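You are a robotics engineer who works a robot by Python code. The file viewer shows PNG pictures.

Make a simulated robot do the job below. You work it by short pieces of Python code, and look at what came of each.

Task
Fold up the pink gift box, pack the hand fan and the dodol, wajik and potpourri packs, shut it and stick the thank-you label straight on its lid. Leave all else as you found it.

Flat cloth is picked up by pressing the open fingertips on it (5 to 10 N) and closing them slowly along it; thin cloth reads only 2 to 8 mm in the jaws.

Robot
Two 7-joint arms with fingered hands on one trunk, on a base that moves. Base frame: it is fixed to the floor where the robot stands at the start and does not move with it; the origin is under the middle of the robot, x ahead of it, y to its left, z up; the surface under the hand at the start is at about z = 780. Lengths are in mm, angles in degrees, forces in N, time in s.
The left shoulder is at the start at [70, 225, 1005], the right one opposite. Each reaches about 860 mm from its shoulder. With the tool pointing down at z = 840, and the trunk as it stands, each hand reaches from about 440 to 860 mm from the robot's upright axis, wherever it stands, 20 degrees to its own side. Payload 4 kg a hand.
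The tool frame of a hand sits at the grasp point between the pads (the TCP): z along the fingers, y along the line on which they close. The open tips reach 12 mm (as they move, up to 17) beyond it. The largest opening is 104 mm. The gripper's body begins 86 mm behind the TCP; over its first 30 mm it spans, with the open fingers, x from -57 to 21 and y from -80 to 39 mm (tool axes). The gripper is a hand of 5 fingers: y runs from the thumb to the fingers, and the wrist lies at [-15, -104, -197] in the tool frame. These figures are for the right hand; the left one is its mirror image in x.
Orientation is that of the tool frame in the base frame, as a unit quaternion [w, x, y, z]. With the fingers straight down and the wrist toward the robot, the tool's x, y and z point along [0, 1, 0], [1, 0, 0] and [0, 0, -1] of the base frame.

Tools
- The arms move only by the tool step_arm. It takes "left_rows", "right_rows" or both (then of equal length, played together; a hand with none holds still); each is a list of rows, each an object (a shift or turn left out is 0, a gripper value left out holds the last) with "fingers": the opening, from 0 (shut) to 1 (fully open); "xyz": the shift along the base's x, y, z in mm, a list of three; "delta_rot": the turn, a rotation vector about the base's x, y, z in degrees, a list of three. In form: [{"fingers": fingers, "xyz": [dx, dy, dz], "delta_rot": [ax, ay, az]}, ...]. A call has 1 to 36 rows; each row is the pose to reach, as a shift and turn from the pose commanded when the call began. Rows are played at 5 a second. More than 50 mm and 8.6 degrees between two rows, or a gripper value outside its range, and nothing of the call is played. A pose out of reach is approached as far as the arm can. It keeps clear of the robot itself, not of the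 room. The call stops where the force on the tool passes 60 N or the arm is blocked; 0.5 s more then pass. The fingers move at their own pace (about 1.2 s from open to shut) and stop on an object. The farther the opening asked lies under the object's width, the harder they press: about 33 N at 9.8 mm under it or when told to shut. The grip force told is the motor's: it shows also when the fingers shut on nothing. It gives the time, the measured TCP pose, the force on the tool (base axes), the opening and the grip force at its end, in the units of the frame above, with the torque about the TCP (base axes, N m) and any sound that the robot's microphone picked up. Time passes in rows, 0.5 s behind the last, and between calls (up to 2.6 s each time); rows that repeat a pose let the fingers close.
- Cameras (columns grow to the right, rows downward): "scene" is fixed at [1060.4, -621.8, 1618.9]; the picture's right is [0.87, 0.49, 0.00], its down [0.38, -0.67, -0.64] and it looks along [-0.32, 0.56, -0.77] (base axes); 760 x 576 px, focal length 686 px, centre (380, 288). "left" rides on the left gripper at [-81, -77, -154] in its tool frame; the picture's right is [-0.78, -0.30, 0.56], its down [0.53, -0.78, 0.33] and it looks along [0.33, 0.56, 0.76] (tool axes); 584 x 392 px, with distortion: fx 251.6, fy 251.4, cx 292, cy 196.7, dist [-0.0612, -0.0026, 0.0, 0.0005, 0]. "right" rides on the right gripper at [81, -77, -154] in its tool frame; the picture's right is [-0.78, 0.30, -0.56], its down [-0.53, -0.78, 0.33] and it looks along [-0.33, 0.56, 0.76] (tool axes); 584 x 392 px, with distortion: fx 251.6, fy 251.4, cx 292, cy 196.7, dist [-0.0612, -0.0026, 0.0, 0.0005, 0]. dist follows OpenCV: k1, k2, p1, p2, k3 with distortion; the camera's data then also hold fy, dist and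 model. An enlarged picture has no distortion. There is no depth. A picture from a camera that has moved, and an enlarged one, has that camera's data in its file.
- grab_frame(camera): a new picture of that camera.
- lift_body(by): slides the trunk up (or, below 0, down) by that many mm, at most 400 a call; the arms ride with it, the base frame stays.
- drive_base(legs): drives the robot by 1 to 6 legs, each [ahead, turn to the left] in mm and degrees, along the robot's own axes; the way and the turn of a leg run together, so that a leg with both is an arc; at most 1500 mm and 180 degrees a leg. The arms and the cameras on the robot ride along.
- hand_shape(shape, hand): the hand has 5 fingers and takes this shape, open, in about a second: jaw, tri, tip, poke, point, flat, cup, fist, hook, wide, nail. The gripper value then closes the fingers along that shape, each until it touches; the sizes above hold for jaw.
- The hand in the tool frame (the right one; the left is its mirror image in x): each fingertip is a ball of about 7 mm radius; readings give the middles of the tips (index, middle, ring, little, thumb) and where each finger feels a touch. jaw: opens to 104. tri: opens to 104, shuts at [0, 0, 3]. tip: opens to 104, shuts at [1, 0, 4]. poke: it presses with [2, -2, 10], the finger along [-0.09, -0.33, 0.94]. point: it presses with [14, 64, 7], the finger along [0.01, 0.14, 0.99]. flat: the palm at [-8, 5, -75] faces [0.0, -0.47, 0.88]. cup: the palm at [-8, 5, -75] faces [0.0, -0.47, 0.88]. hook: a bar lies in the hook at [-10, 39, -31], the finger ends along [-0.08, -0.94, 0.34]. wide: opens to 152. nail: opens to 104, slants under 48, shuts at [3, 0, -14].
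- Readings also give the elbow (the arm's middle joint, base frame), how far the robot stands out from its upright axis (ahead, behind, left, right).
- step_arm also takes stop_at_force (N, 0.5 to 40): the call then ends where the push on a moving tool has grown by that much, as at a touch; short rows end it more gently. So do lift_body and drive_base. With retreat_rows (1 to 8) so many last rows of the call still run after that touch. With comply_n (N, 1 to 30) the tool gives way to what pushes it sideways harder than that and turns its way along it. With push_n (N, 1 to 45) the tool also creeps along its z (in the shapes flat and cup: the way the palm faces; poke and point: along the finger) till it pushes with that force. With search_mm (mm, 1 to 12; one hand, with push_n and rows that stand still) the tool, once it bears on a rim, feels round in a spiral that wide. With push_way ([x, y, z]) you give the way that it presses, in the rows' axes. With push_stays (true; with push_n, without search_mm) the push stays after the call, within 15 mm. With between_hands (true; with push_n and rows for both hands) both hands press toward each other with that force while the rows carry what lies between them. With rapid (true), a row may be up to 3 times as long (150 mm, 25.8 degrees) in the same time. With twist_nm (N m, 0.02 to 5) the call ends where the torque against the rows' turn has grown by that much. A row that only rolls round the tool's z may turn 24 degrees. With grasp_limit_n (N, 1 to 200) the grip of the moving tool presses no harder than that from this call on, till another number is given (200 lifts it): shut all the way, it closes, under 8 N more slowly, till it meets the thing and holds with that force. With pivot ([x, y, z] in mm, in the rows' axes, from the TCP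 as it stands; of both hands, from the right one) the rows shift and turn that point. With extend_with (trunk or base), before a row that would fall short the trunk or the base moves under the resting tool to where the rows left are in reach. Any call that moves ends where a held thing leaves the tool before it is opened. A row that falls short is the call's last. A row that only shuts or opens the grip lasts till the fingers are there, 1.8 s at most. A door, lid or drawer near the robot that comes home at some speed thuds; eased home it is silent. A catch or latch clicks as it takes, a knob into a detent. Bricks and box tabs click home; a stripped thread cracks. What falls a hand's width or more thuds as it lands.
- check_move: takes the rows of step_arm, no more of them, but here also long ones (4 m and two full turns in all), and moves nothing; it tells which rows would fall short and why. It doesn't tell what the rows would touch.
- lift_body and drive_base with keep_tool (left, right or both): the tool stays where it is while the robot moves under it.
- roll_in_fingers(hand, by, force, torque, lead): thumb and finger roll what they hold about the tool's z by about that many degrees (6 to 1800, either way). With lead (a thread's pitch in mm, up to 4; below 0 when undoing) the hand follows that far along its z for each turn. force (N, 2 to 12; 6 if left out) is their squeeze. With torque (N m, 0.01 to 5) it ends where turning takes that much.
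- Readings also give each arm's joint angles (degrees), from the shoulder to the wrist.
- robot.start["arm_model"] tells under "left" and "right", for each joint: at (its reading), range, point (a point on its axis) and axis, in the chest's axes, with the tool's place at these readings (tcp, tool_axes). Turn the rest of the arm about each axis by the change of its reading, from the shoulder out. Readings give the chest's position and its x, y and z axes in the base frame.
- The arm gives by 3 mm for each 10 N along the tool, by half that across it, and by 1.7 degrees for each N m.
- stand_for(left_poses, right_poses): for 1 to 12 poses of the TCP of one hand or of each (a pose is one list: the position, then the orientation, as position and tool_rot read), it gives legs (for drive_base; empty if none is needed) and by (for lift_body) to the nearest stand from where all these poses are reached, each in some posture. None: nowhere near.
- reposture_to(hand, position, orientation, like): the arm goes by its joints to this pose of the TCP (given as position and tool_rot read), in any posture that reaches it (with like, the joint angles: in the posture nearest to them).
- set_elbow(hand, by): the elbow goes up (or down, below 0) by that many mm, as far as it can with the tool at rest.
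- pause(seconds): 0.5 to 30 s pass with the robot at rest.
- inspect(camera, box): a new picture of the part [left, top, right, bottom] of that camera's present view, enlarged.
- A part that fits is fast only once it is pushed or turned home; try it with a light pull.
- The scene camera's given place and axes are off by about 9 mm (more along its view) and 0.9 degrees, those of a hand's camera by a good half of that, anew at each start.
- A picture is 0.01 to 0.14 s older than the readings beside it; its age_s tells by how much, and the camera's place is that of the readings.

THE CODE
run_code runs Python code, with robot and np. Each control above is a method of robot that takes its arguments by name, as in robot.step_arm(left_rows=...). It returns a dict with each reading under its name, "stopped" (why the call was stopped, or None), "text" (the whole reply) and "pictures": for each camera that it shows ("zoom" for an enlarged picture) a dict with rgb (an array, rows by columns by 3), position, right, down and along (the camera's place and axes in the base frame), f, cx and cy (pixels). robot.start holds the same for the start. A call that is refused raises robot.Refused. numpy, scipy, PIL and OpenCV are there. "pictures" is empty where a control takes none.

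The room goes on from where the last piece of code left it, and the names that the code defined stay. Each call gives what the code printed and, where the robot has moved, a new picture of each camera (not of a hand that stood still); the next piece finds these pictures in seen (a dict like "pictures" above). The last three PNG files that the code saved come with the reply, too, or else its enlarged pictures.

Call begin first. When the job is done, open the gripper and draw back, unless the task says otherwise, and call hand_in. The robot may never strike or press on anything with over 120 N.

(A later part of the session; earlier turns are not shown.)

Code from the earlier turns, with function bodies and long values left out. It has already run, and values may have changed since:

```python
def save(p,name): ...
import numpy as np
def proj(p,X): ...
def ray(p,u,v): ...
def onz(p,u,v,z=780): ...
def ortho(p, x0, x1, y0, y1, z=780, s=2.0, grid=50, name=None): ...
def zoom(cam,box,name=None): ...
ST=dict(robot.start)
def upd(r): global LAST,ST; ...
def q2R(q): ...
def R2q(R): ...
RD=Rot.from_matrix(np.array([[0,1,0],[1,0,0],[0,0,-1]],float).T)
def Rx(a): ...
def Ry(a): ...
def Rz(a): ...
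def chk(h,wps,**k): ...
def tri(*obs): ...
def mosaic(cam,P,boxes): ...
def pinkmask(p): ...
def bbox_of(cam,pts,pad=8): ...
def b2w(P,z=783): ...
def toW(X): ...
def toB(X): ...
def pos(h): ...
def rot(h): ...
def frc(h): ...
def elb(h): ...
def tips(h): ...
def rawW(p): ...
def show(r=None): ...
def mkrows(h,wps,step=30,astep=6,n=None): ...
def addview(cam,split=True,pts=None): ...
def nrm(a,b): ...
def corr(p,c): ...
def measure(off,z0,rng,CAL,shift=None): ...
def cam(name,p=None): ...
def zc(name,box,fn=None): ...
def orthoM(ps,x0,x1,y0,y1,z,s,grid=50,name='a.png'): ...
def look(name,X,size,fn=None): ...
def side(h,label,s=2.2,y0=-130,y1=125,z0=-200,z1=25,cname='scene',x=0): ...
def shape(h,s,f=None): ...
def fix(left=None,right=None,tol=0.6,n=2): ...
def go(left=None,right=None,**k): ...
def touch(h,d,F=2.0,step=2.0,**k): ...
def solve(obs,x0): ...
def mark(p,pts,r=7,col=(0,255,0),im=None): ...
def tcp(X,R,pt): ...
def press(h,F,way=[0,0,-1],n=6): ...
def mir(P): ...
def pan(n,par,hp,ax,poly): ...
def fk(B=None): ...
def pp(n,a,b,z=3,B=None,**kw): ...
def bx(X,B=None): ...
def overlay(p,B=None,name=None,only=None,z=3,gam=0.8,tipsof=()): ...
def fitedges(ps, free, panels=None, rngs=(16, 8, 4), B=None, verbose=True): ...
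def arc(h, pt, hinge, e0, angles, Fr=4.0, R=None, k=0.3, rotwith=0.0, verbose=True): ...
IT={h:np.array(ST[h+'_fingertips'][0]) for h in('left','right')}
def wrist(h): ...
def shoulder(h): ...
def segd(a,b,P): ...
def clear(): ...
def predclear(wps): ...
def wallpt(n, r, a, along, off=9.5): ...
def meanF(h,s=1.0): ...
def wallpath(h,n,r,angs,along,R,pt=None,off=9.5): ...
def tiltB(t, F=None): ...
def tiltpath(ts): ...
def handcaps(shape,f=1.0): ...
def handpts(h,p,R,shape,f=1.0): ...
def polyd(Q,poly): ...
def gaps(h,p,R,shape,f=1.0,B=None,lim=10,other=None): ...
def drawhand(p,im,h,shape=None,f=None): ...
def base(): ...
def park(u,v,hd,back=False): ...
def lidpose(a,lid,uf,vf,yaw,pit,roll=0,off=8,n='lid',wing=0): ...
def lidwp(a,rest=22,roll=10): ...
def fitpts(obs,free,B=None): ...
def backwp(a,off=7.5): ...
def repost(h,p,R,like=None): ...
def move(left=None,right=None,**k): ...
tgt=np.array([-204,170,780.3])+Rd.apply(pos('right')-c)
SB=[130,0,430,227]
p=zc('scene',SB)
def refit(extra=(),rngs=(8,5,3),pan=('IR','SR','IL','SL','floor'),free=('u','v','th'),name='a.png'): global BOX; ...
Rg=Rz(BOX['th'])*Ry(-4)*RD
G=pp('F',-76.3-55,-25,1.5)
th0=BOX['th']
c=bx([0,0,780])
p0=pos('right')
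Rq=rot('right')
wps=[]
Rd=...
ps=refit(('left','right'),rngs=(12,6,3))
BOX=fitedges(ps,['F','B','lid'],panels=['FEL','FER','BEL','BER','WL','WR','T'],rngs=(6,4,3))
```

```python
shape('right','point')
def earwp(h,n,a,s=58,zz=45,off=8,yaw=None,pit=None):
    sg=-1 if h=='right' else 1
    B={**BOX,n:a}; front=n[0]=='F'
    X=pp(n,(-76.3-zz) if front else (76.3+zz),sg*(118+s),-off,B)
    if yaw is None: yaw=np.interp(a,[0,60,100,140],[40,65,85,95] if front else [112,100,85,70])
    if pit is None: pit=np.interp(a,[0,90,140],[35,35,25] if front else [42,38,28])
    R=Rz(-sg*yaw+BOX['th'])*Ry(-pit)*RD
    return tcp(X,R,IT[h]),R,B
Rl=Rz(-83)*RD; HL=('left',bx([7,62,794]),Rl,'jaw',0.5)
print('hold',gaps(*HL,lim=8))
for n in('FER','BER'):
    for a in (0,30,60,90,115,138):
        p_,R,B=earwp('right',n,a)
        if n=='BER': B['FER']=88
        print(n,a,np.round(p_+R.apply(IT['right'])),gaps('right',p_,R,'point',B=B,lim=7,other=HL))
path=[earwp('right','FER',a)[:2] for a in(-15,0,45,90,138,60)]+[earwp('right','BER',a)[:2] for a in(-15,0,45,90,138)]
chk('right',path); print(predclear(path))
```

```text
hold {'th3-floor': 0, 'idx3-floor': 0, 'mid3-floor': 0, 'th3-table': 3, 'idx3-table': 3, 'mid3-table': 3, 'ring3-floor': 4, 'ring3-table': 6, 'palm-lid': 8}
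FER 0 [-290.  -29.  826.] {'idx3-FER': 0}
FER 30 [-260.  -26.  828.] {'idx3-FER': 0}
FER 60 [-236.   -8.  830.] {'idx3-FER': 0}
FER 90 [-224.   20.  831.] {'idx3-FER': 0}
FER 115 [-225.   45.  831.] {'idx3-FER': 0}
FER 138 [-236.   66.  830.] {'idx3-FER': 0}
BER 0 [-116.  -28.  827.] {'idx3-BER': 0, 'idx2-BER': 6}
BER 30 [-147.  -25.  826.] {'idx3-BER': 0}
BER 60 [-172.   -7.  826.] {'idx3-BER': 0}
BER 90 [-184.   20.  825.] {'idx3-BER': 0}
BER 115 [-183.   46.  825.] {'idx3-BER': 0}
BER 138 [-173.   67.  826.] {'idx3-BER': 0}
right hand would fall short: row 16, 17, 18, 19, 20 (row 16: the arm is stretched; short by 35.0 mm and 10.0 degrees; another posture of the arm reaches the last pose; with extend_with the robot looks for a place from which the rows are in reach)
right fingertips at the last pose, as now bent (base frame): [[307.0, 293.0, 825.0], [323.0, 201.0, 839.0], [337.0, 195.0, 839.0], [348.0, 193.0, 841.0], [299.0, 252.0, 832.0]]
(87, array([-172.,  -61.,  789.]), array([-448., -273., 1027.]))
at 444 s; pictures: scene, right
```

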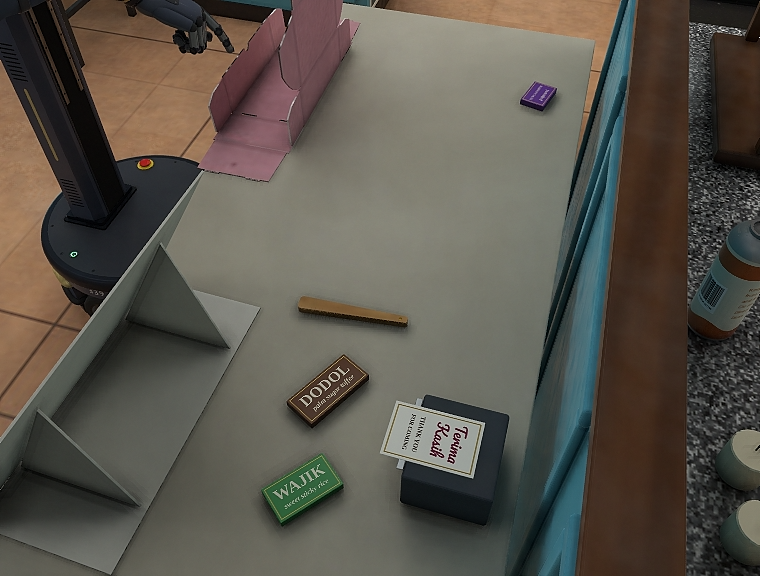

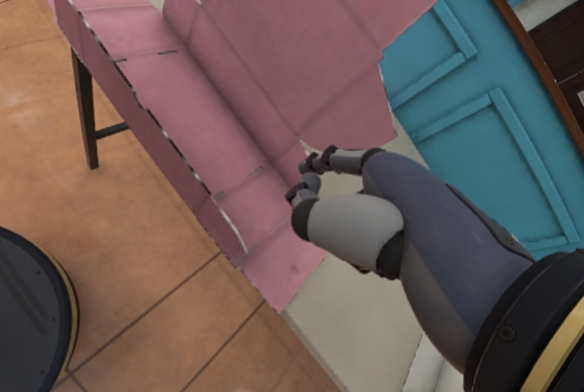

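```python
upd(robot.drive_base(legs=[[90,0]],keep_tool='both')); print(base())
move(left=(None,None,0.5),quiet=True)
def holdfloor(h,vb=62,F=18,ub=7):
    sg=1 if h=='left' else -1; R=Rz(-83*sg+BOX['th'])*RD
    go(**{h:[(bx([-35,sg*250,930]),R),(bx([-22,sg*vb,890]),R),(bx([-5,sg*vb,830]),R),(bx([ub,sg*vb,801]),R)]})
    touch(h,[0,0,-15],F=3,step=1.5); press(h,F)
holdfloor('left')
Rr=Rz(45)*Ry(-42)*RD
pre=[(tcp([-340,40,900],Rz(40)*Ry(-25)*RD,IT['right']),Rz(40)*Ry(-25)*RD),(tcp(wallpt('F',70,84,-30,25),Rr,IT['right']),Rr)]
pw=wallpath('right','F',70,[90,100,110,118,126,133.5],-30,Rr,off=8.5)
print(gaps('right',*pw[-1],'point',B={**BOX,'F':133},lim=8,other=('left',pos('left'),rot('left'),'jaw',0.5)))
chk('right',pre+pw+[earwp('right','FER',a)[:2] for a in(-15,0,45,90,138,60)]+[earwp('right','BER',a)[:2] for a in(-15,0,45,90,138)])
```

```text
[-688.8  165.1    0. ]
l p [-197.1  209.2  801.1] z [-0.0, 0.0, -1.0] y [0.13, -0.99, -0.0] F [0.2 0.  0.6] w 51.8 g 0.0 j [38, 25, -45, 95, 67, -76, -38] e [-419, 519, 930]
r p [-292.1  -48.3  945.4] z [0.0, -0.0, -1.0] y [0.91, 0.43, -0.0] F [ 0.4  0.  -0.1] w 0.0 g 0.1 j [72, 78, -76, 143, 60, -64, 45] e [-530, -378, 1137]
STOPPED: stopped in row 6 (left hand): the force on the tool changed by as much as was asked; the commanded pose now lies on the row's line, as far along as the tool got
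l p [-196.5  211.3  795.6] z [-0.0, 0.0, -1.0] y [0.13, -0.99, -0.0] F [-0.4 -0.1  0.3] w 51.7 g 0.0 j [38, 25, -46, 94, 67, -75, -38] e [-424, 517, 930]
r p [-292.3  -48.2  945.4] z [0.0, -0.0, -1.0] y [0.91, 0.43, -0.0] F [0.1 0.8 1.2] w 0.0 g 0.1 j [72, 78, -76, 143, 60, -64, 45] e [-530, -378, 1137]
l p [-197.   209.5  795. ] z [0.0, -0.0, -1.0] y [0.13, -0.99, 0.0] F [-1.7  3.1 17.8] w 51.8 g 0.1 j [38, 25, -46, 94, 66, -75, -39] e [-419, 516, 930]
r p [-294.2  -47.7  947.3] z [0.0, -0.0, -1.0] y [0.91, 0.43, 0.0] F [-0.4 -1.1 -0.5] w 0.0 g 0.1 j [72, 78, -76, 143, 60, -63, 45] e [-530, -378, 1137]
{'idx3-F': -1, 'ring1-F': 5, 'ring2-F': 6, 'lit1-F': 6, 'lit1-FER': 6, 'lit2-F': 7, 'ring3-F': 7, 'lit2-FER': 7, 'lit3-FER': 7}
right hand would fall short: row 1, 2, 3, 4, 5, 26, 27, 28, 29 (row 1: joint 4 at its end (1 is at the shoulder); short by 50.0 mm and 12.0 degrees; another posture of the arm reaches the last pose; with extend_with the robot looks for a place from which the rows are in reach)
right fingertips at the last pose, as now bent (base frame): [[307.0, 292.0, 825.0], [323.0, 202.0, 842.0], [337.0, 196.0, 845.0], [349.0, 193.0, 848.0], [299.0, 252.0, 833.0]]
at 455 s; pictures: scene, left
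```

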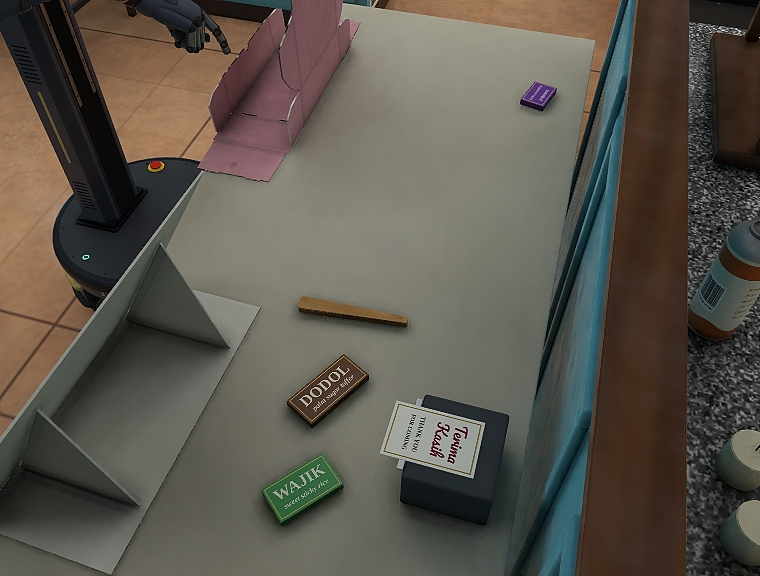

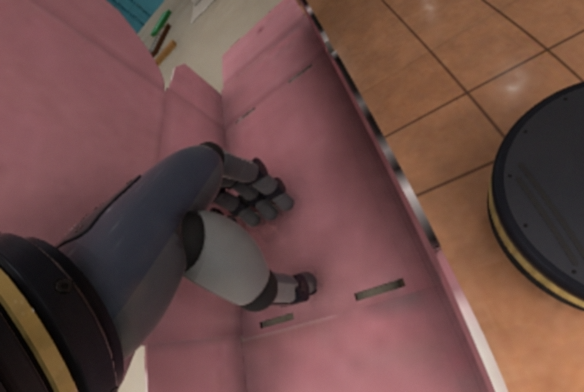

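```python
def TP(h,X,yaw,pit,pt=None):
    sg=1 if h=='right' else -1; R=Rz(sg*yaw)*Ry(-pit)*RD
    return (tcp(X,R,IT[h] if pt is None else pt),R)
Rr=Rz(52)*Ry(-42)*RD
pre=[TP('right',[-240,-50,920],62,15),TP('right',[-320,-40,885],65,30),(tcp(wallpt('F',70,84,-30,25),Rr,IT['right']),Rr)]
pw=wallpath('right','F',70,[90,100,110,118,126,133.5],-30,Rr,off=8.5)
print(gaps('right',*pw[-1],'point',B={**BOX,'F':133},lim=8,other=('left',pos('left'),rot('left'),'jaw',0.5)))
chk('right',pre+pw+[earwp('right','FER',a,yaw=max(55,np.interp(a,[0,60,100,140],[40,65,85,95])))[:2] for a in(-15,0,45,90,138,60)])
```

```text
{'lit1-F': -2, 'lit2-FER': -2, 'lit1-FER': -2, 'ring1-F': -1, 'lit2-F': -1, 'ring2-F': -1, 'idx3-F': -1, 'lit3-FER': -1, 'ring3-F': 0, 'ring2-FER': 0, 'ring3-FER': 1, 'lit3-F': 2, 'mid2-F': 5, 'mid3-F': 5, 'mid1-F': 5}
every row is in reach
right fingertips at the last pose, as now bent (base frame): [[263.0, 205.0, 829.0], [270.0, 112.0, 835.0], [283.0, 104.0, 838.0], [295.0, 100.0, 841.0], [251.0, 165.0, 833.0]]
at 455 s; pictures: scene
```

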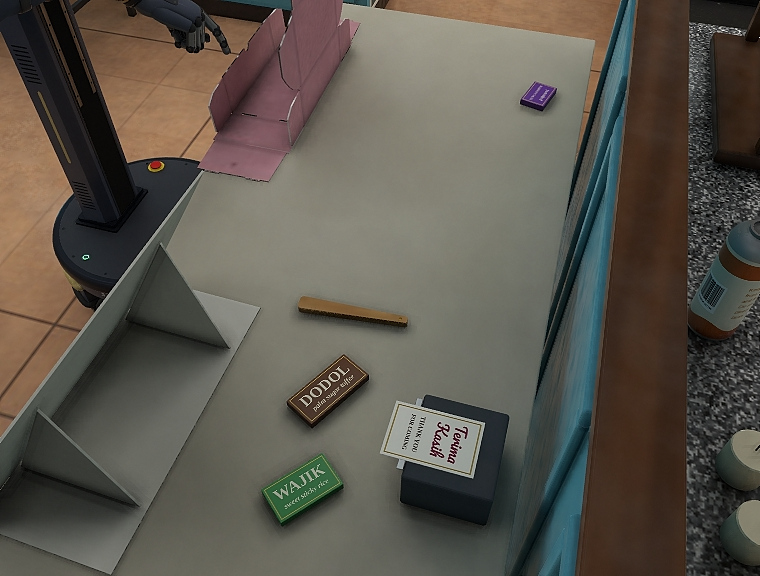

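```python
Rr=Rz(33)*Ry(-44)*RD
pre=[TP('right',[-240,-50,920],62,15),TP('right',[-330,-30,885],62,30),TP('right',[-345,60,850],45,42),(tcp(wallpt('F',70,84,-30,25),Rr,IT['right']),Rr)]
pw=wallpath('right','F',70,[90,100,110,118,126,133.5],-30,Rr,off=8.5)
for w in pre: print(gaps('right',*w,'point',lim=10))
print(gaps('right',*pw[-1],'point',B={**BOX,'F':133},lim=8,other=('left',pos('left'),rot('left'),'jaw',0.5)))
go(right=pre)
move(right=pw,step=14,hold=3); print(LAST.get('right_touch'))
move(right=wallpath('right','F',70,[120,105,90,70],-30,Rr),step=16,quiet=True)
BOX['F']=88; ps=refit(('left',),name=None); BOX=fitedges(ps,['F'],panels=['FER','F'],rngs=(6,4,3)); overlay(ps[0],name='a.png');
```

```text
{}
{}
{}
{}
{'idx3-F': -1}
l p [-196.9  209.1  794.6] z [0.01, -0.0, -1.0] y [0.13, -0.99, 0.0] F [-0.2 -0.5 17.8] w 51.6 g 0.1 j [38, 25, -46, 94, 67, -74, -39] e [-422, 518, 932]
r p [-341.3   80.7  805.4] z [0.58, 0.38, -0.72] y [0.6, 0.39, 0.7] F [-0.7  0.3  0.6] w 0.0 g 0.0 j [-39, 12, -9, 130, 70, -21, -68] e [-810, -120, 898]
l p [-194.9  209.1  795.6] z [0.01, -0.0, -1.0] y [0.13, -0.99, 0.01] F [ 1.  -1.7 16.8] w 52.1 g 0.1 j [38, 25, -46, 94, 67, -74, -39] e [-422, 518, 929]
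r p [-268.2   80.8  795. ] z [0.58, 0.38, -0.72] y [0.6, 0.4, 0.69] F [-3.   0.   1.5] w 0.0 g 0.2 j [-24, 14, -11, 121, 58, -21, -51] e [-735, -134, 861]
[[10.8, 67.9, 3.8], None, None, None, None]
fit n 65 med 0.2 {'u': -203.0, 'v': 147.3, 'th': 0.6}
fit n 0 med 0.0 {'F': 89.6}
at 467 s; pictures: scene, right, a.png
```

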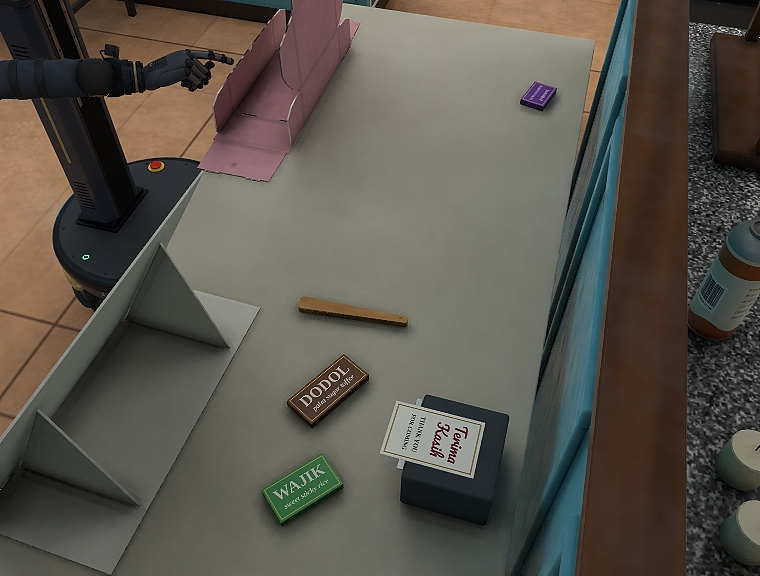

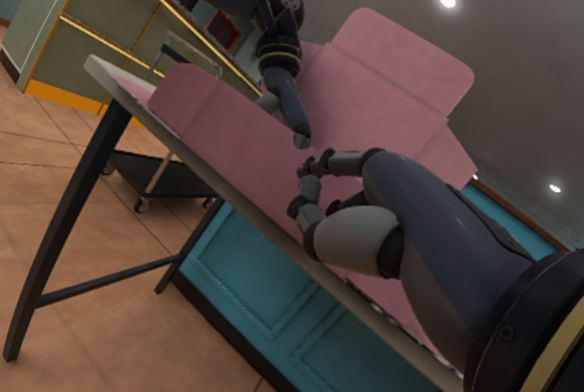

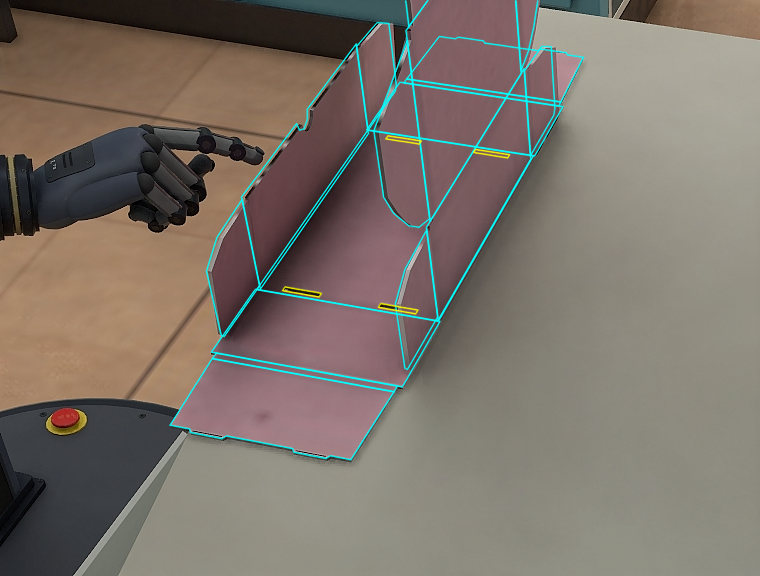

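```python
BOX['F']=90.5
path=[earwp('right','FER',-22)[:2]]
go(right=path)
chk('right',[earwp('right','FER',a)[:2] for a in(0,30,60,90,115,135)])
move(right=[earwp('right','FER',a)[:2] for a in(-5,10,25,40,55,70,85,100,112)],step=16,hold=2); print(LAST.get('right_touch'))
move(right=[earwp('right','FER',a)[:2] for a in(122,133)],step=16,hold=3); print(LAST.get('right_touch'))
p=zc('scene',SB); overlay(p,{**BOX,'FER':133},name='a.png')
move(right=[earwp('right','FER',a)[:2] for a in(118,100,80,62)],step=16,hold=2); print(LAST.get('right_touch'))
BOX['FER']=88; p=zc('scene',SB); overlay(p,name='b.png'); overlay(look('right',bx([-40,-118,830]),220),name='c.png');
```

```text
l p [-194.7  207.6  794.5] z [0.01, -0.0, -1.0] y [0.13, -0.99, 0.0] F [ 0.4 -2.  19.2] w 52.5 g 0.0 j [38, 25, -46, 94, 67, -74, -39] e [-419, 514, 929]
r p [-338.6  -67.5  789.5] z [0.43, 0.37, -0.82] y [0.62, 0.53, 0.57] F [ 0.6 -0.6  0.6] w 0.0 g 0.0 j [-30, 79, -27, 123, 68, 21, -21] e [-639, -379, 1092]
every row is in reach
right fingertips at the last pose, as now bent (base frame): [[250.0, 275.0, 828.0], [300.0, 199.0, 848.0], [316.0, 199.0, 851.0], [328.0, 201.0, 854.0], [258.0, 235.0, 838.0]]
l p [-195.   210.8  796.2] z [0.01, -0.02, -1.0] y [0.13, -0.99, 0.02] F [ 0.6  8.2 20.2] w 50.4 g 0.0 j [38, 25, -45, 94, 67, -74, -39] e [-422, 522, 930]
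r p [-208.2  -21.1  796.7] z [0.01, 0.53, -0.84] y [0.02, 0.84, 0.54] F [ -2.2 -15.2   5.2] w 0.0 g 0.0 j [52, 55, -78, 79, -29, 58, 75] e [-456, -318, 1040]
[[8.9, 72.1, 2.6], None, [-28.5, 21.2, -31.8], None, None]
l p [-195.3  209.   792.9] z [0.0, -0.02, -1.0] y [0.13, -0.99, 0.02] F [ 1.7 -0.8 16.5] w 44.6 g 0.1 j [38, 25, -45, 94, 67, -74, -39] e [-421, 516, 928]
r p [-209.5   10.9  796.9] z [-0.03, 0.42, -0.91] y [-0.06, 0.91, 0.42] F [ 0.5 -2.5  0.1] w 0.0 g 0.1 j [58, 52, -84, 83, -38, 55, 83] e [-433, -307, 1047]
[None, None, [-28.6, 29.0, -31.7], None, None]
l p [-195.5  210.8  794.2] z [0.01, -0.0, -1.0] y [0.13, -0.99, 0.0] F [ 1.2  3.1 17.7] w 47.2 g 0.0 j [38, 25, -46, 94, 66, -74, -39] e [-421, 519, 928]
r p [-239.7  -58.4  789.5] z [0.23, 0.52, -0.82] y [0.32, 0.76, 0.57] F [-0.4  0.6  0.1] w 0.0 g 0.1 j [33, 69, -70, 96, -13, 36, 63] e [-540, -360, 1056]
None
at 479 s; pictures: scene, right, left, a.png, b.png, c.png
```

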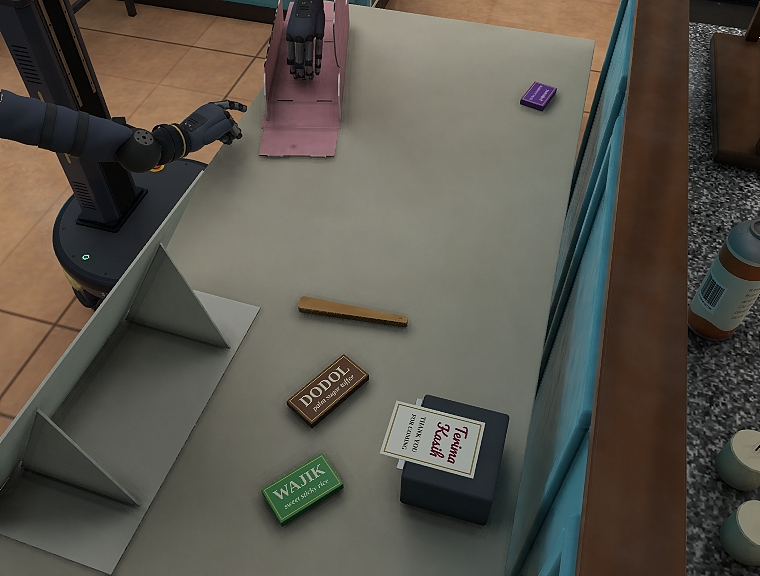

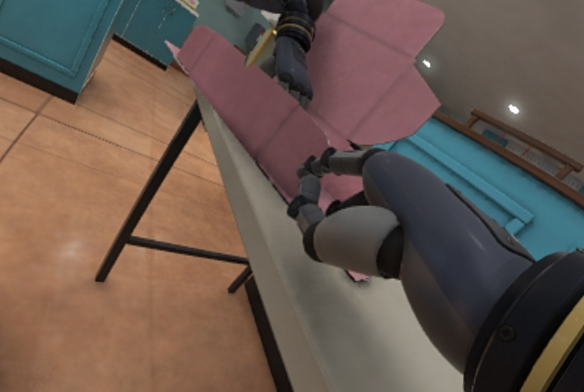

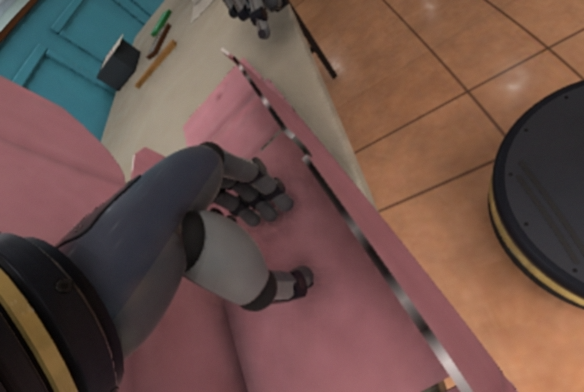

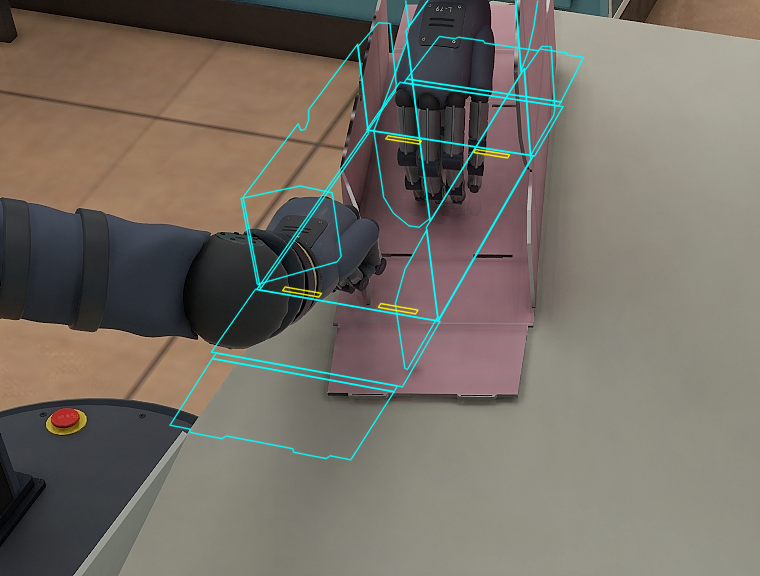

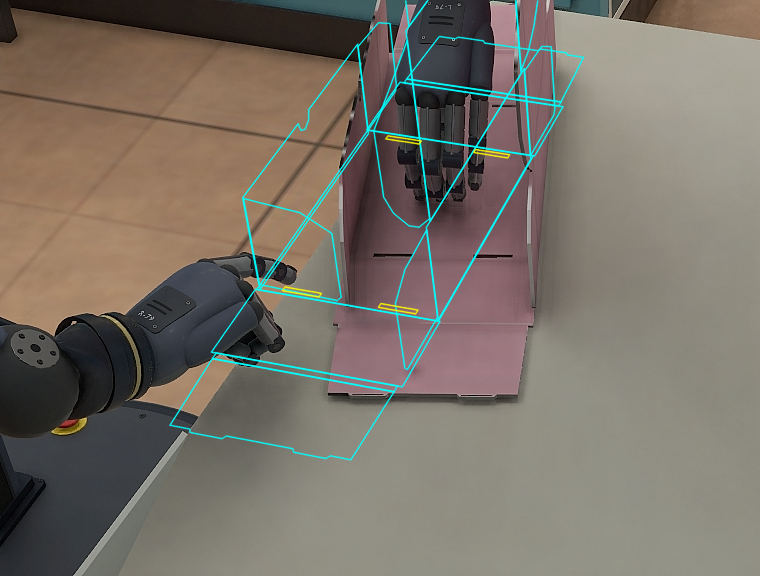

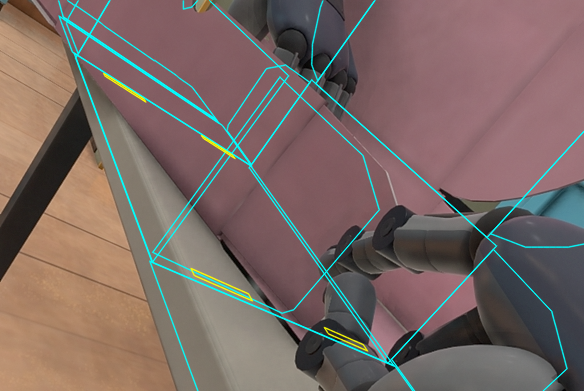

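```python
p=zc('scene',SB); BOX.update(FER=0)
BOX=fitpts([(p,(329,393),'IR',(-70.7,-291,3)),(p,(520,396),'IR',(70.7,-291,3)),(p,(373,255),'floor',(-56,-114.5,3))],['u','v','th'])
ps=refit(rngs=(4,3),name=None); overlay(ps[0],name='a.png')
overlay(look('right',pp('F',-100,-150),160),name='b.png'); look('scene',pp('F',-100,-150),130,'c.png');
```

```text
{'u': -183.2, 'v': 219.8, 'th': 15.8} res [ 0.2  0.9 -0.6 -0.7  0.4 -0.2]
fit n 72 med 0.27 {'u': -181.3, 'v': 219.6, 'th': 15.1}
at 479 s; pictures: a.png, b.png, c.png
```

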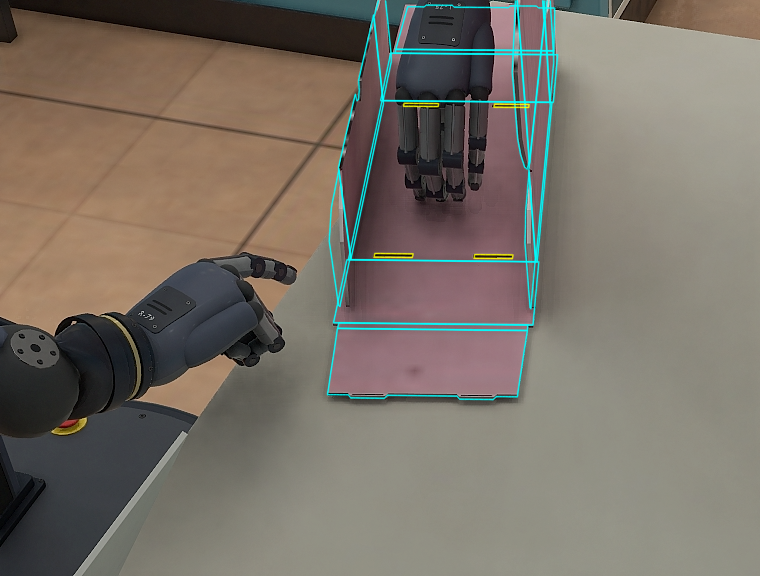

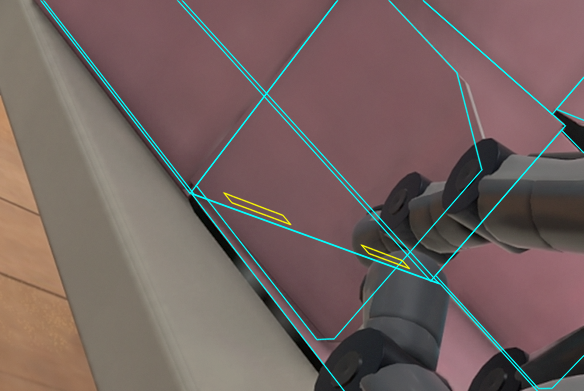

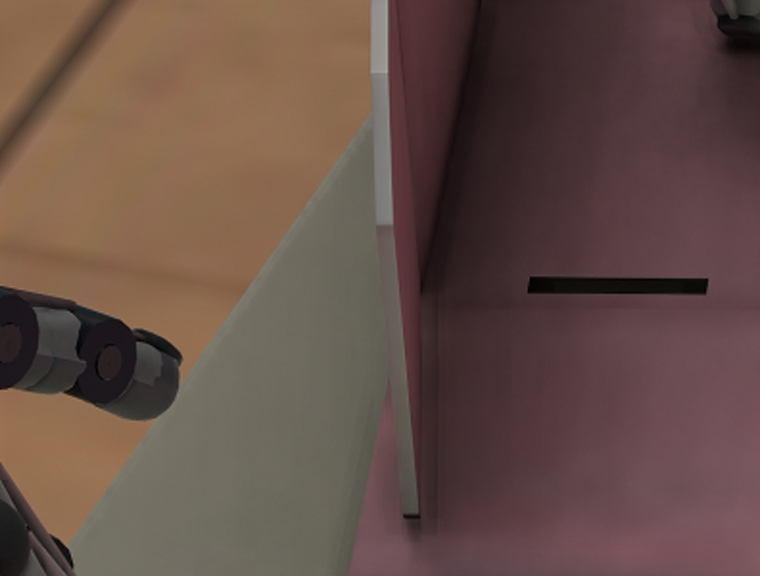

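```python
BOX['FER']=7; press('left',26)
print(gaps('left',pos('left'),rot('left'),'jaw',0.5,lim=8))
def earwp(h,n,a,s=58,zz=22,off=8,yaw=None,pit=None):
    sg=-1 if h=='right' else 1
    B={**BOX,n:a}; front=n[0]=='F'
    X=pp(n,(-76.3-zz) if front else (76.3+zz),sg*(118+s),-off,B)
    if yaw is None: yaw=np.interp(a,[0,60,100,140],[25,50,75,90] if front else [112,100,85,70])
    if pit is None: pit=np.interp(a,[0,90,140],[28,28,22] if front else [30,28,22])
    R=Rz(-sg*yaw+BOX['th'])*Ry(-pit)*RD
    return tcp(X,R,IT[h]),R,B
for a in (-10,10,45,90,135):
    p_,R,B=earwp('right','FER',a); print(a,gaps('right',p_,R,'point',B=B,lim=6,other=('left',pos('left'),rot('left'),'jaw',0.5)))
go(right=earwp('right','FER',-8)[:2])
F0=meanF('right')
for a in (5,12,19,26,33,40):
    move(right=earwp('right','FER',a)[:2],hold=4,quiet=True)
    F=Rz(-BOX['th']).apply(frc('right')-F0); print(a,F,frc('left'),LAST.get('right_touch'))
    if np.linalg.norm(F)>6: break
p=look('scene',pp('F',-100,-150),200); overlay(p,{**BOX,'FER':a},name='a.png');
```

```text
l p [-195.6  208.9  795.6] z [0.01, -0.01, -1.0] y [0.13, -0.99, 0.01] F [ 0.9  1.8 25.9] w 49.6 g 0.1 j [38, 25, -46, 94, 66, -74, -39] e [-424, 517, 927]
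r p [-241.1  -57.8  789.3] z [0.23, 0.52, -0.82] y [0.32, 0.76, 0.57] F [-0.4  0.4  0.6] w 0.0 g 0.0 j [33, 69, -70, 96, -13, 36, 63] e [-540, -360, 1056]
{'th3-floor': 2, 'idx3-floor': 2, 'mid3-floor': 2, 'th3-table': 5, 'idx3-table': 5, 'mid3-table': 5, 'ring3-floor': 6}
-10 {'idx3-FER': 0}
10 {'idx3-FER': 0}
45 {'idx3-FER': 0}
90 {'idx3-FER': 0}
135 {'idx3-FER': 0}
l p [-195.4  206.3  797. ] z [0.01, -0.0, -1.0] y [0.13, -0.99, 0.0] F [ 0.8 -3.1 25.3] w 52.2 g 0.0 j [38, 25, -46, 94, 66, -74, -39] e [-419, 516, 928]
r p [-260.8  -20.4  774.5] z [0.36, 0.31, -0.88] y [0.67, 0.57, 0.47] F [ 0.2  0.  -0.4] w 0.0 g 0.1 j [4, 66, -46, 119, -2, -9, 51] e [-595, -355, 1014]
5 [ 0.5 -0.2 -0.9] [ 1.6 -2.3 26.3] None
12 [-1.   1.1  0.9] [ 2.7 -2.9 24.6] [[10.1, 68.7, 4.7], None, None, None, None]
19 [-2.1  0.6  0.2] [ 2.  -2.1 26.6] [[9.5, 68.8, 5.2], None, None, None, None]
26 [-1.   0.2 -0.4] [ 1.6 -1.  25.2] [[9.7, 69.1, 4.9], None, None, None, None]
33 [-1.3 -0.2  0.7] [ 1.6 -2.3 26.5] [[9.9, 67.2, 5.9], None, None, None, None]
40 [-1.4  0.1 -0.4] [ 0.7 -2.3 26.2] [[9.8, 70.0, 5.0], None, None, None, None]
at 493 s; pictures: scene, right, left, a.png
```

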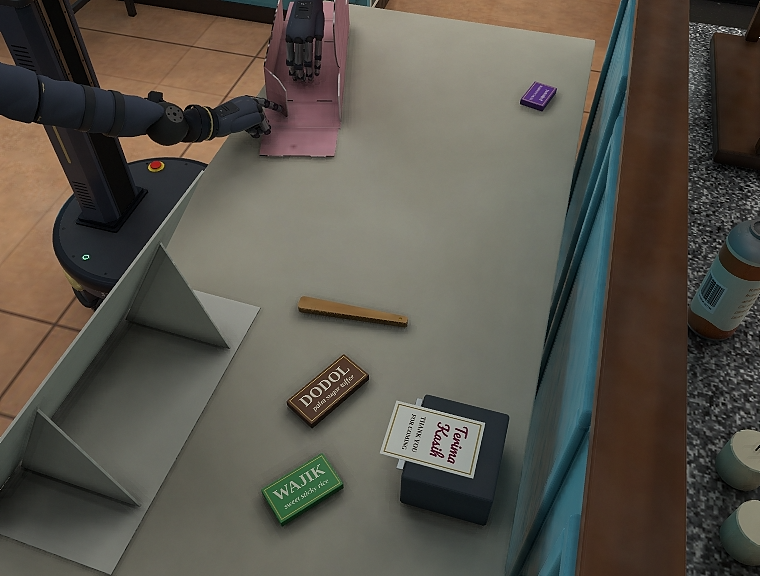

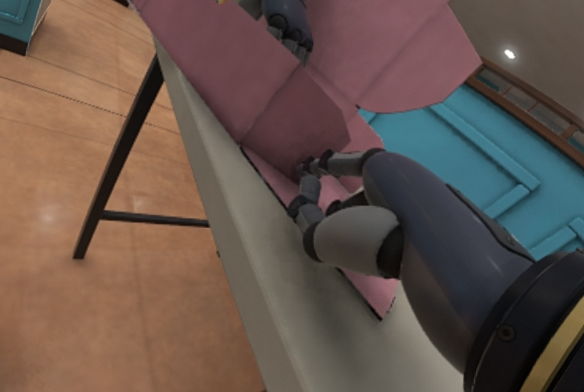

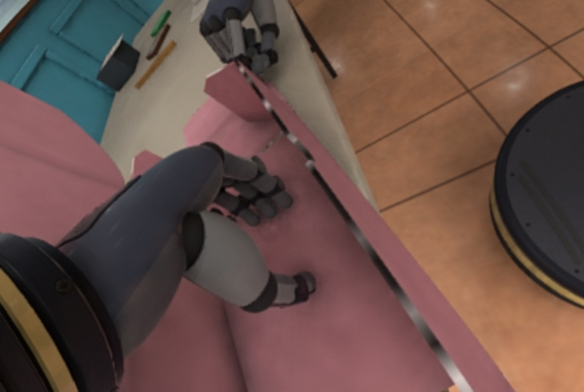

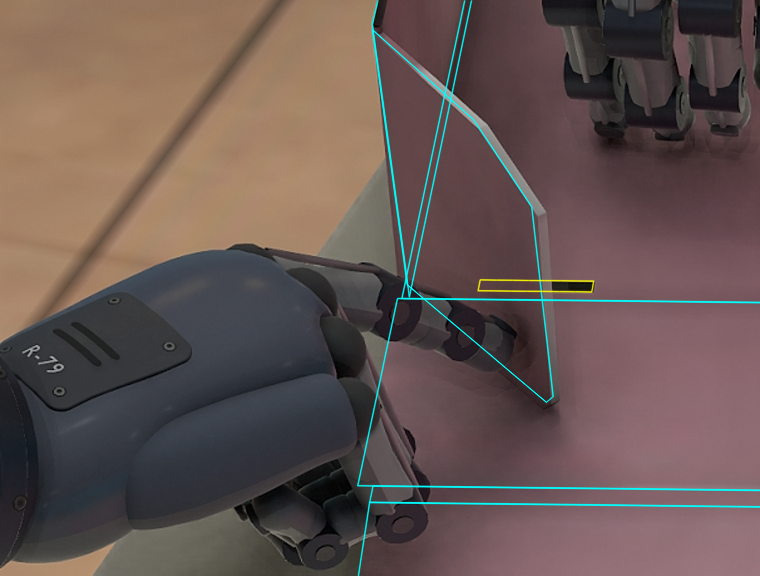

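```python
def foldear(h,n,angs,**kw):
    for i in range(0,len(angs),2):
        r=move(**{h:[earwp(h,n,a,**kw)[:2] for a in angs[i:i+2]]},step=10,hold=1,quiet=True,stop_at_force=5)
        print(angs[i:i+2],Rz(-BOX['th']).apply(frc(h)),[t for t in(LAST.get(h+'_touch') or []) if t],r['stopped'] or '')
        if r['stopped']: return False
    return True
ok=foldear('right','FER',[50,62,74,86,98,110,122,133])
p=look('scene',pp('F',-100,-120),240); overlay(p,{**BOX,'FER':133},name='a.png')
if ok:
    move(right=[earwp('right','FER',a)[:2] for a in(118,100,80,62)],step=16,hold=2)
    BOX['FER']=88; p=look('scene',pp('F',-100,-120),240); overlay(p,name='b.png'); overlay(look('left',bx([-40,-118,830]),220),name='c.png');
```

```text
[50, 62] [-0.5 -0.2 -0.8] [[18.1, 68.7, 5.5]] 
[74, 86] [ 0.5 -1.1  0.3] [[18.3, 68.4, 5.1]] 
[98, 110] [ 1.2 -1.2  0.2] [[18.9, 66.5, 6.5]] 
[122, 133] [ 0.2 -0.8  0. ] [[17.6, 66.5, 4.9]] 
l p [-195.8  207.2  794.9] z [0.01, -0.0, -1.0] y [0.13, -0.99, 0.0] F [ 0.8 -0.8 26.2] w 52.5 g 0.1 j [38, 25, -46, 94, 66, -74, -39] e [-421, 516, 930]
r p [-180.     3.8  773.3] z [0.19, 0.43, -0.88] y [0.35, 0.81, 0.47] F [ 0.3 -0.5  0.3] w 95.9 g 0.0 j [68, 56, -107, 91, 1, 23, 61] e [-439, -322, 1081]
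at 503 s; pictures: scene, right, a.png, b.png, c.png
```

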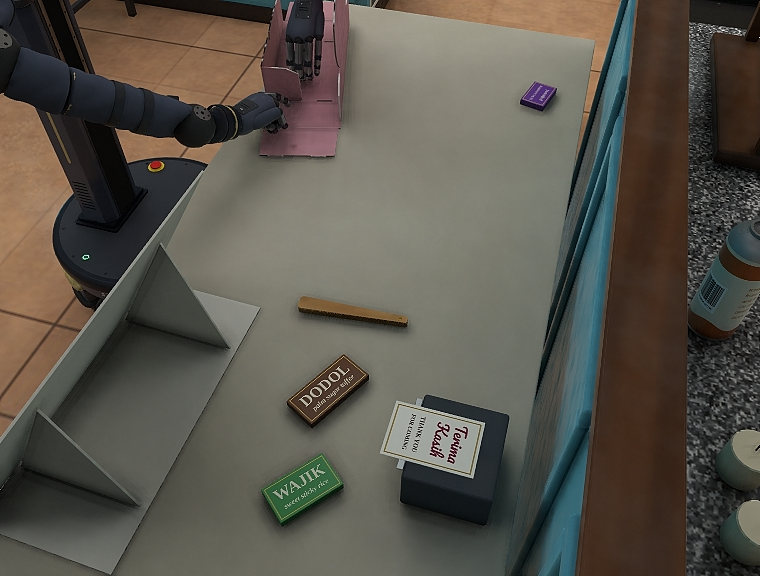

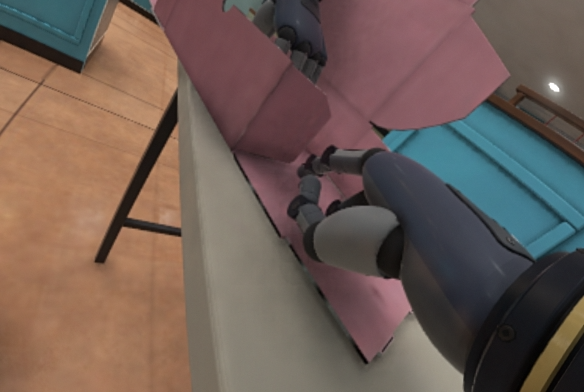

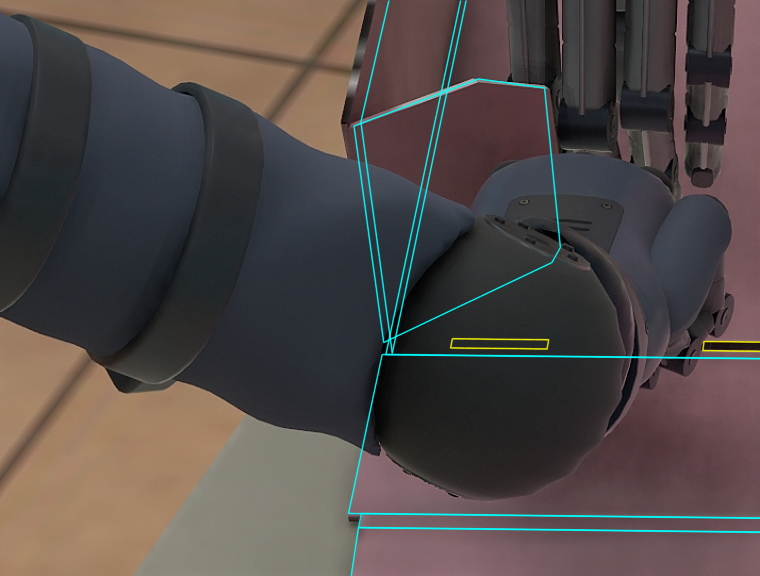

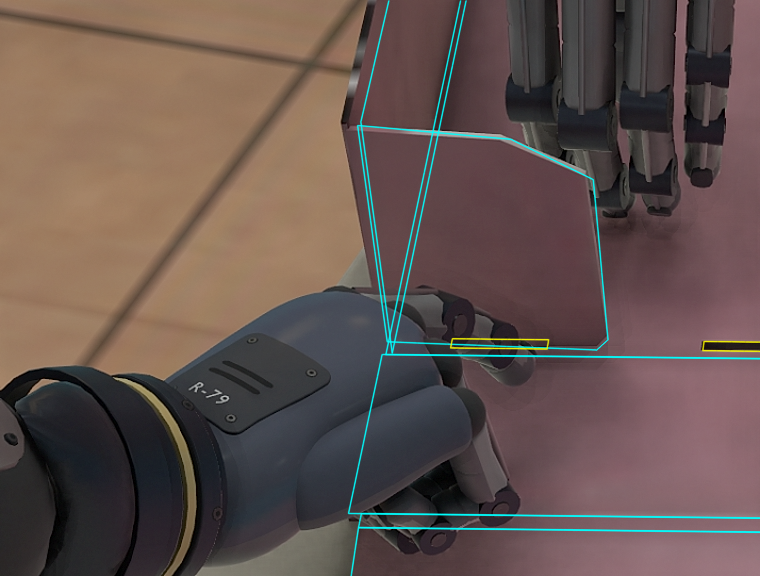

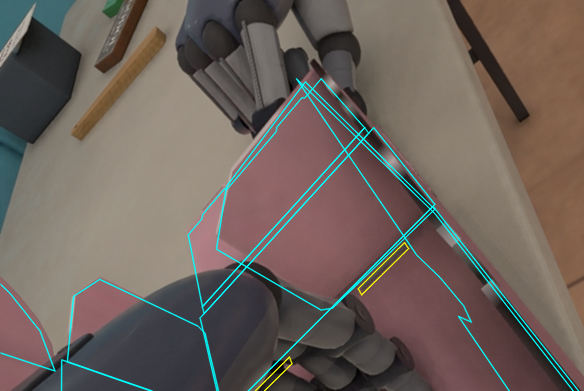

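```python
BOX.update(FER=89,F=88.5)
press('left',5)
piv=pos('left').copy(); piv[2]=0
w0=TP('right',bx([90,-245,787.2]),35,5)
path=[(pos('right')+[10,-50,60],None),TP('right',bx([90,-245,840]),35,5),w0]
for w in path[1:]: print(gaps('right',*w,'point',lim=8))
go(right=path[:2]); go(right=(w0[0]+[0,0,6],w0[1]))
touch('right',[0,0,-12],F=1.8,step=1.0)
X0=tips('right')[0]+[0,0,0.8]; X1=bx([79.5,-245,0]); X1[2]=X0[2]
wps=[(tcp(piv+Rz(-a).apply(X1-piv),w0[1],IT['right']),w0[1]) for a in (0,3,6,9,12,15.5)]
move(right=wps,step=8,hold=1)
c=piv+Rz(-15).apply(bx([0,0,780])-piv); BOX.update(u=c[0],v=c[1],th=0); refit(rngs=(12,6,3));
```

```text
l p [-197.   209.5  794.9] z [0.0, 0.0, -1.0] y [0.13, -0.99, -0.0] F [ 0.3 -1.   4.7] w 53.2 g 0.1 j [38, 25, -46, 95, 66, -75, -38] e [-421, 521, 927]
r p [-178.8    5.8  772.4] z [0.18, 0.43, -0.89] y [0.35, 0.81, 0.46] F [ 0.3  0.3 -0.9] w 95.9 g 0.1 j [68, 56, -107, 91, 1, 23, 61] e [-439, -322, 1081]
{}
{'idx3-table': 0}
l p [-196.7  210.3  795.4] z [0.0, 0.0, -1.0] y [0.13, -0.99, -0.0] F [0.7 0.  3.3] w 52.7 g 0.0 j [38, 25, -46, 94, 66, -75, -38] e [-422, 517, 933]
r p [-74.2 -41.6 835.2] z [0.06, 0.05, -1.0] y [0.82, 0.57, 0.08] F [ 0.8 -0.5  0.1] w 95.9 g 0.1 j [32, 28, -19, 90, -132, 72, 164] e [-447, -205, 922]
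l p [-196.7  209.4  795.1] z [0.0, -0.0, -1.0] y [0.13, -0.99, 0.0] F [-1.2 -1.1  6.8] w 51.2 g 0.0 j [38, 25, -46, 94, 67, -75, -38] e [-422, 517, 933]
r p [-74.5 -41.6 787.5] z [0.08, 0.05, -1.0] y [0.81, 0.57, 0.09] F [0.1 0.8 0.1] w 95.9 g 0.1 j [29, 26, -20, 86, -133, 65, 160] e [-462, -197, 908]
STOPPED: stopped in row 10 (right hand): the force on the tool changed by as much as was asked; the commanded pose now lies on the row's line, as far along as the tool got
l p [-196.8  209.5  795.2] z [0.0, -0.01, -1.0] y [0.13, -0.99, 0.01] F [-0.3  0.2  5.8] w 52.0 g 0.1 j [38, 25, -45, 95, 67, -74, -39] e [-426, 519, 929]
r p [-75.2 -42.8 780.2] z [0.08, 0.05, -1.0] y [0.81, 0.57, 0.09] F [-0.3 -0.2  1.2] w 0.0 g 0.0 j [28, 26, -20, 85, -133, 64, 159] e [-463, -195, 904]
l p [-197.1  209.6  795.3] z [0.0, -0.0, -1.0] y [0.13, -0.99, 0.0] F [-0.  -0.2  6.2] w 51.6 g 0.1 j [38, 25, -46, 95, 66, -75, -38] e [-424, 523, 931]
r p [-145.9  -77.2  782.4] z [0.08, 0.05, -1.0] y [0.82, 0.57, 0.09] F [2.  0.5 2.8] w 0.0 g 0.1 j [15, 34, -14, 100, -130, 65, 162] e [-530, -238, 903]
fit n 33 med 0.1 {'u': -179.9, 'v': 208.2, 'th': 13.5}
at 518 s; pictures: scene, right, a.png
```

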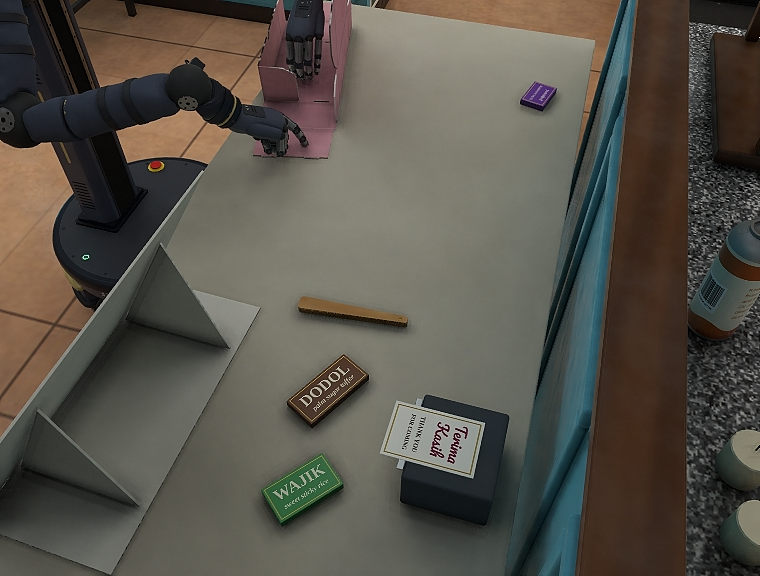

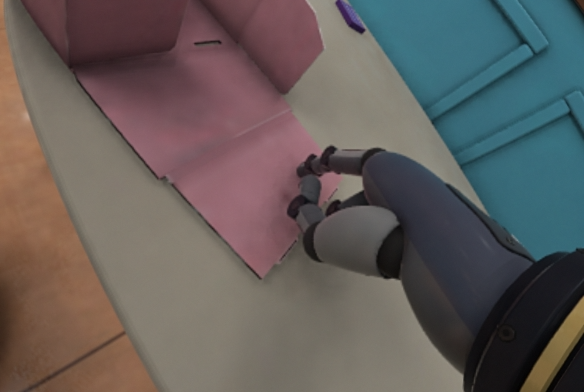

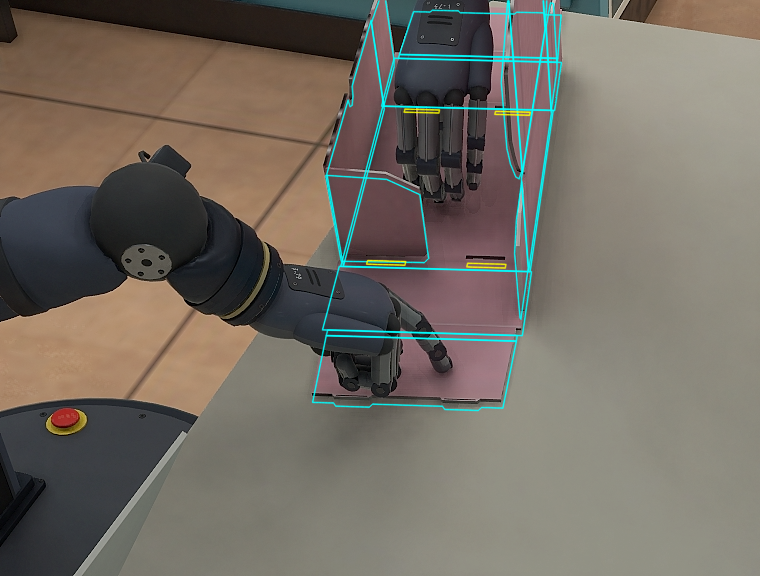

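```python
def safe(**k):
    # a lift-off that may be cut short by the 'held thing left' rule: repeat it
    for i in range(3):
        try: return move(quiet=True,**k)
        except RuntimeError as e:
            if 'unplanned' not in str(e) or 'force' in str(e) or 'block' in str(e): raise
            print(e)
            for h in('left','right'):
                if k.get(h) is not None and not isinstance(k[h],tuple): pass
    return LAST
safe(left=(pos('left')+[-6,0,14],None),right=(pos('right')+[0,0,14],None))
move(right=(pos('right')+[-30,-40,150],None),quiet=True)
repost('right',[-170,-110,960],Rz(25)*RD,like=[60,45,-80,115,40,-65,55])
BOX.update(v=218); refit(('right',),rngs=(8,5,3))
print(gaps('left',pos('left'),rot('left'),'jaw',0.5,lim=15), gaps('left',pos('left'),rot('left'),'jaw',0.5,B={**BOX,'u':-202,'th':0},lim=15))
```

```text
l p [-203.   210.8  805.9] z [0.0, -0.0, -1.0] y [0.13, -0.99, 0.0] F [-0.1 -0.2 -0.3] w 51.6 g 0.0 j [38, 26, -45, 97, 67, -76, -37] e [-425, 525, 934]
r p [-170.  -108.7  959.3] z [0.0, 0.0, -1.0] y [0.9, 0.43, 0.0] F [-0.9  0.1 -0.2] w 96.1 g 0.0 j [71, 71, -69, 115, 74, -60, 20] e [-496, -365, 1131]
fit n 116 med 0.5 {'u': -183.9, 'v': 219.0, 'th': 12.6}
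{'th3-floor': 12, 'idx3-floor': 12, 'mid3-floor': 12, 'idx3-table': 15, 'mid3-table': 15} {'th3-floor': 12, 'idx3-floor': 12, 'mid3-floor': 12, 'idx3-table': 15, 'mid3-table': 15}
at 525 s; pictures: scene, right, left, a.png
```

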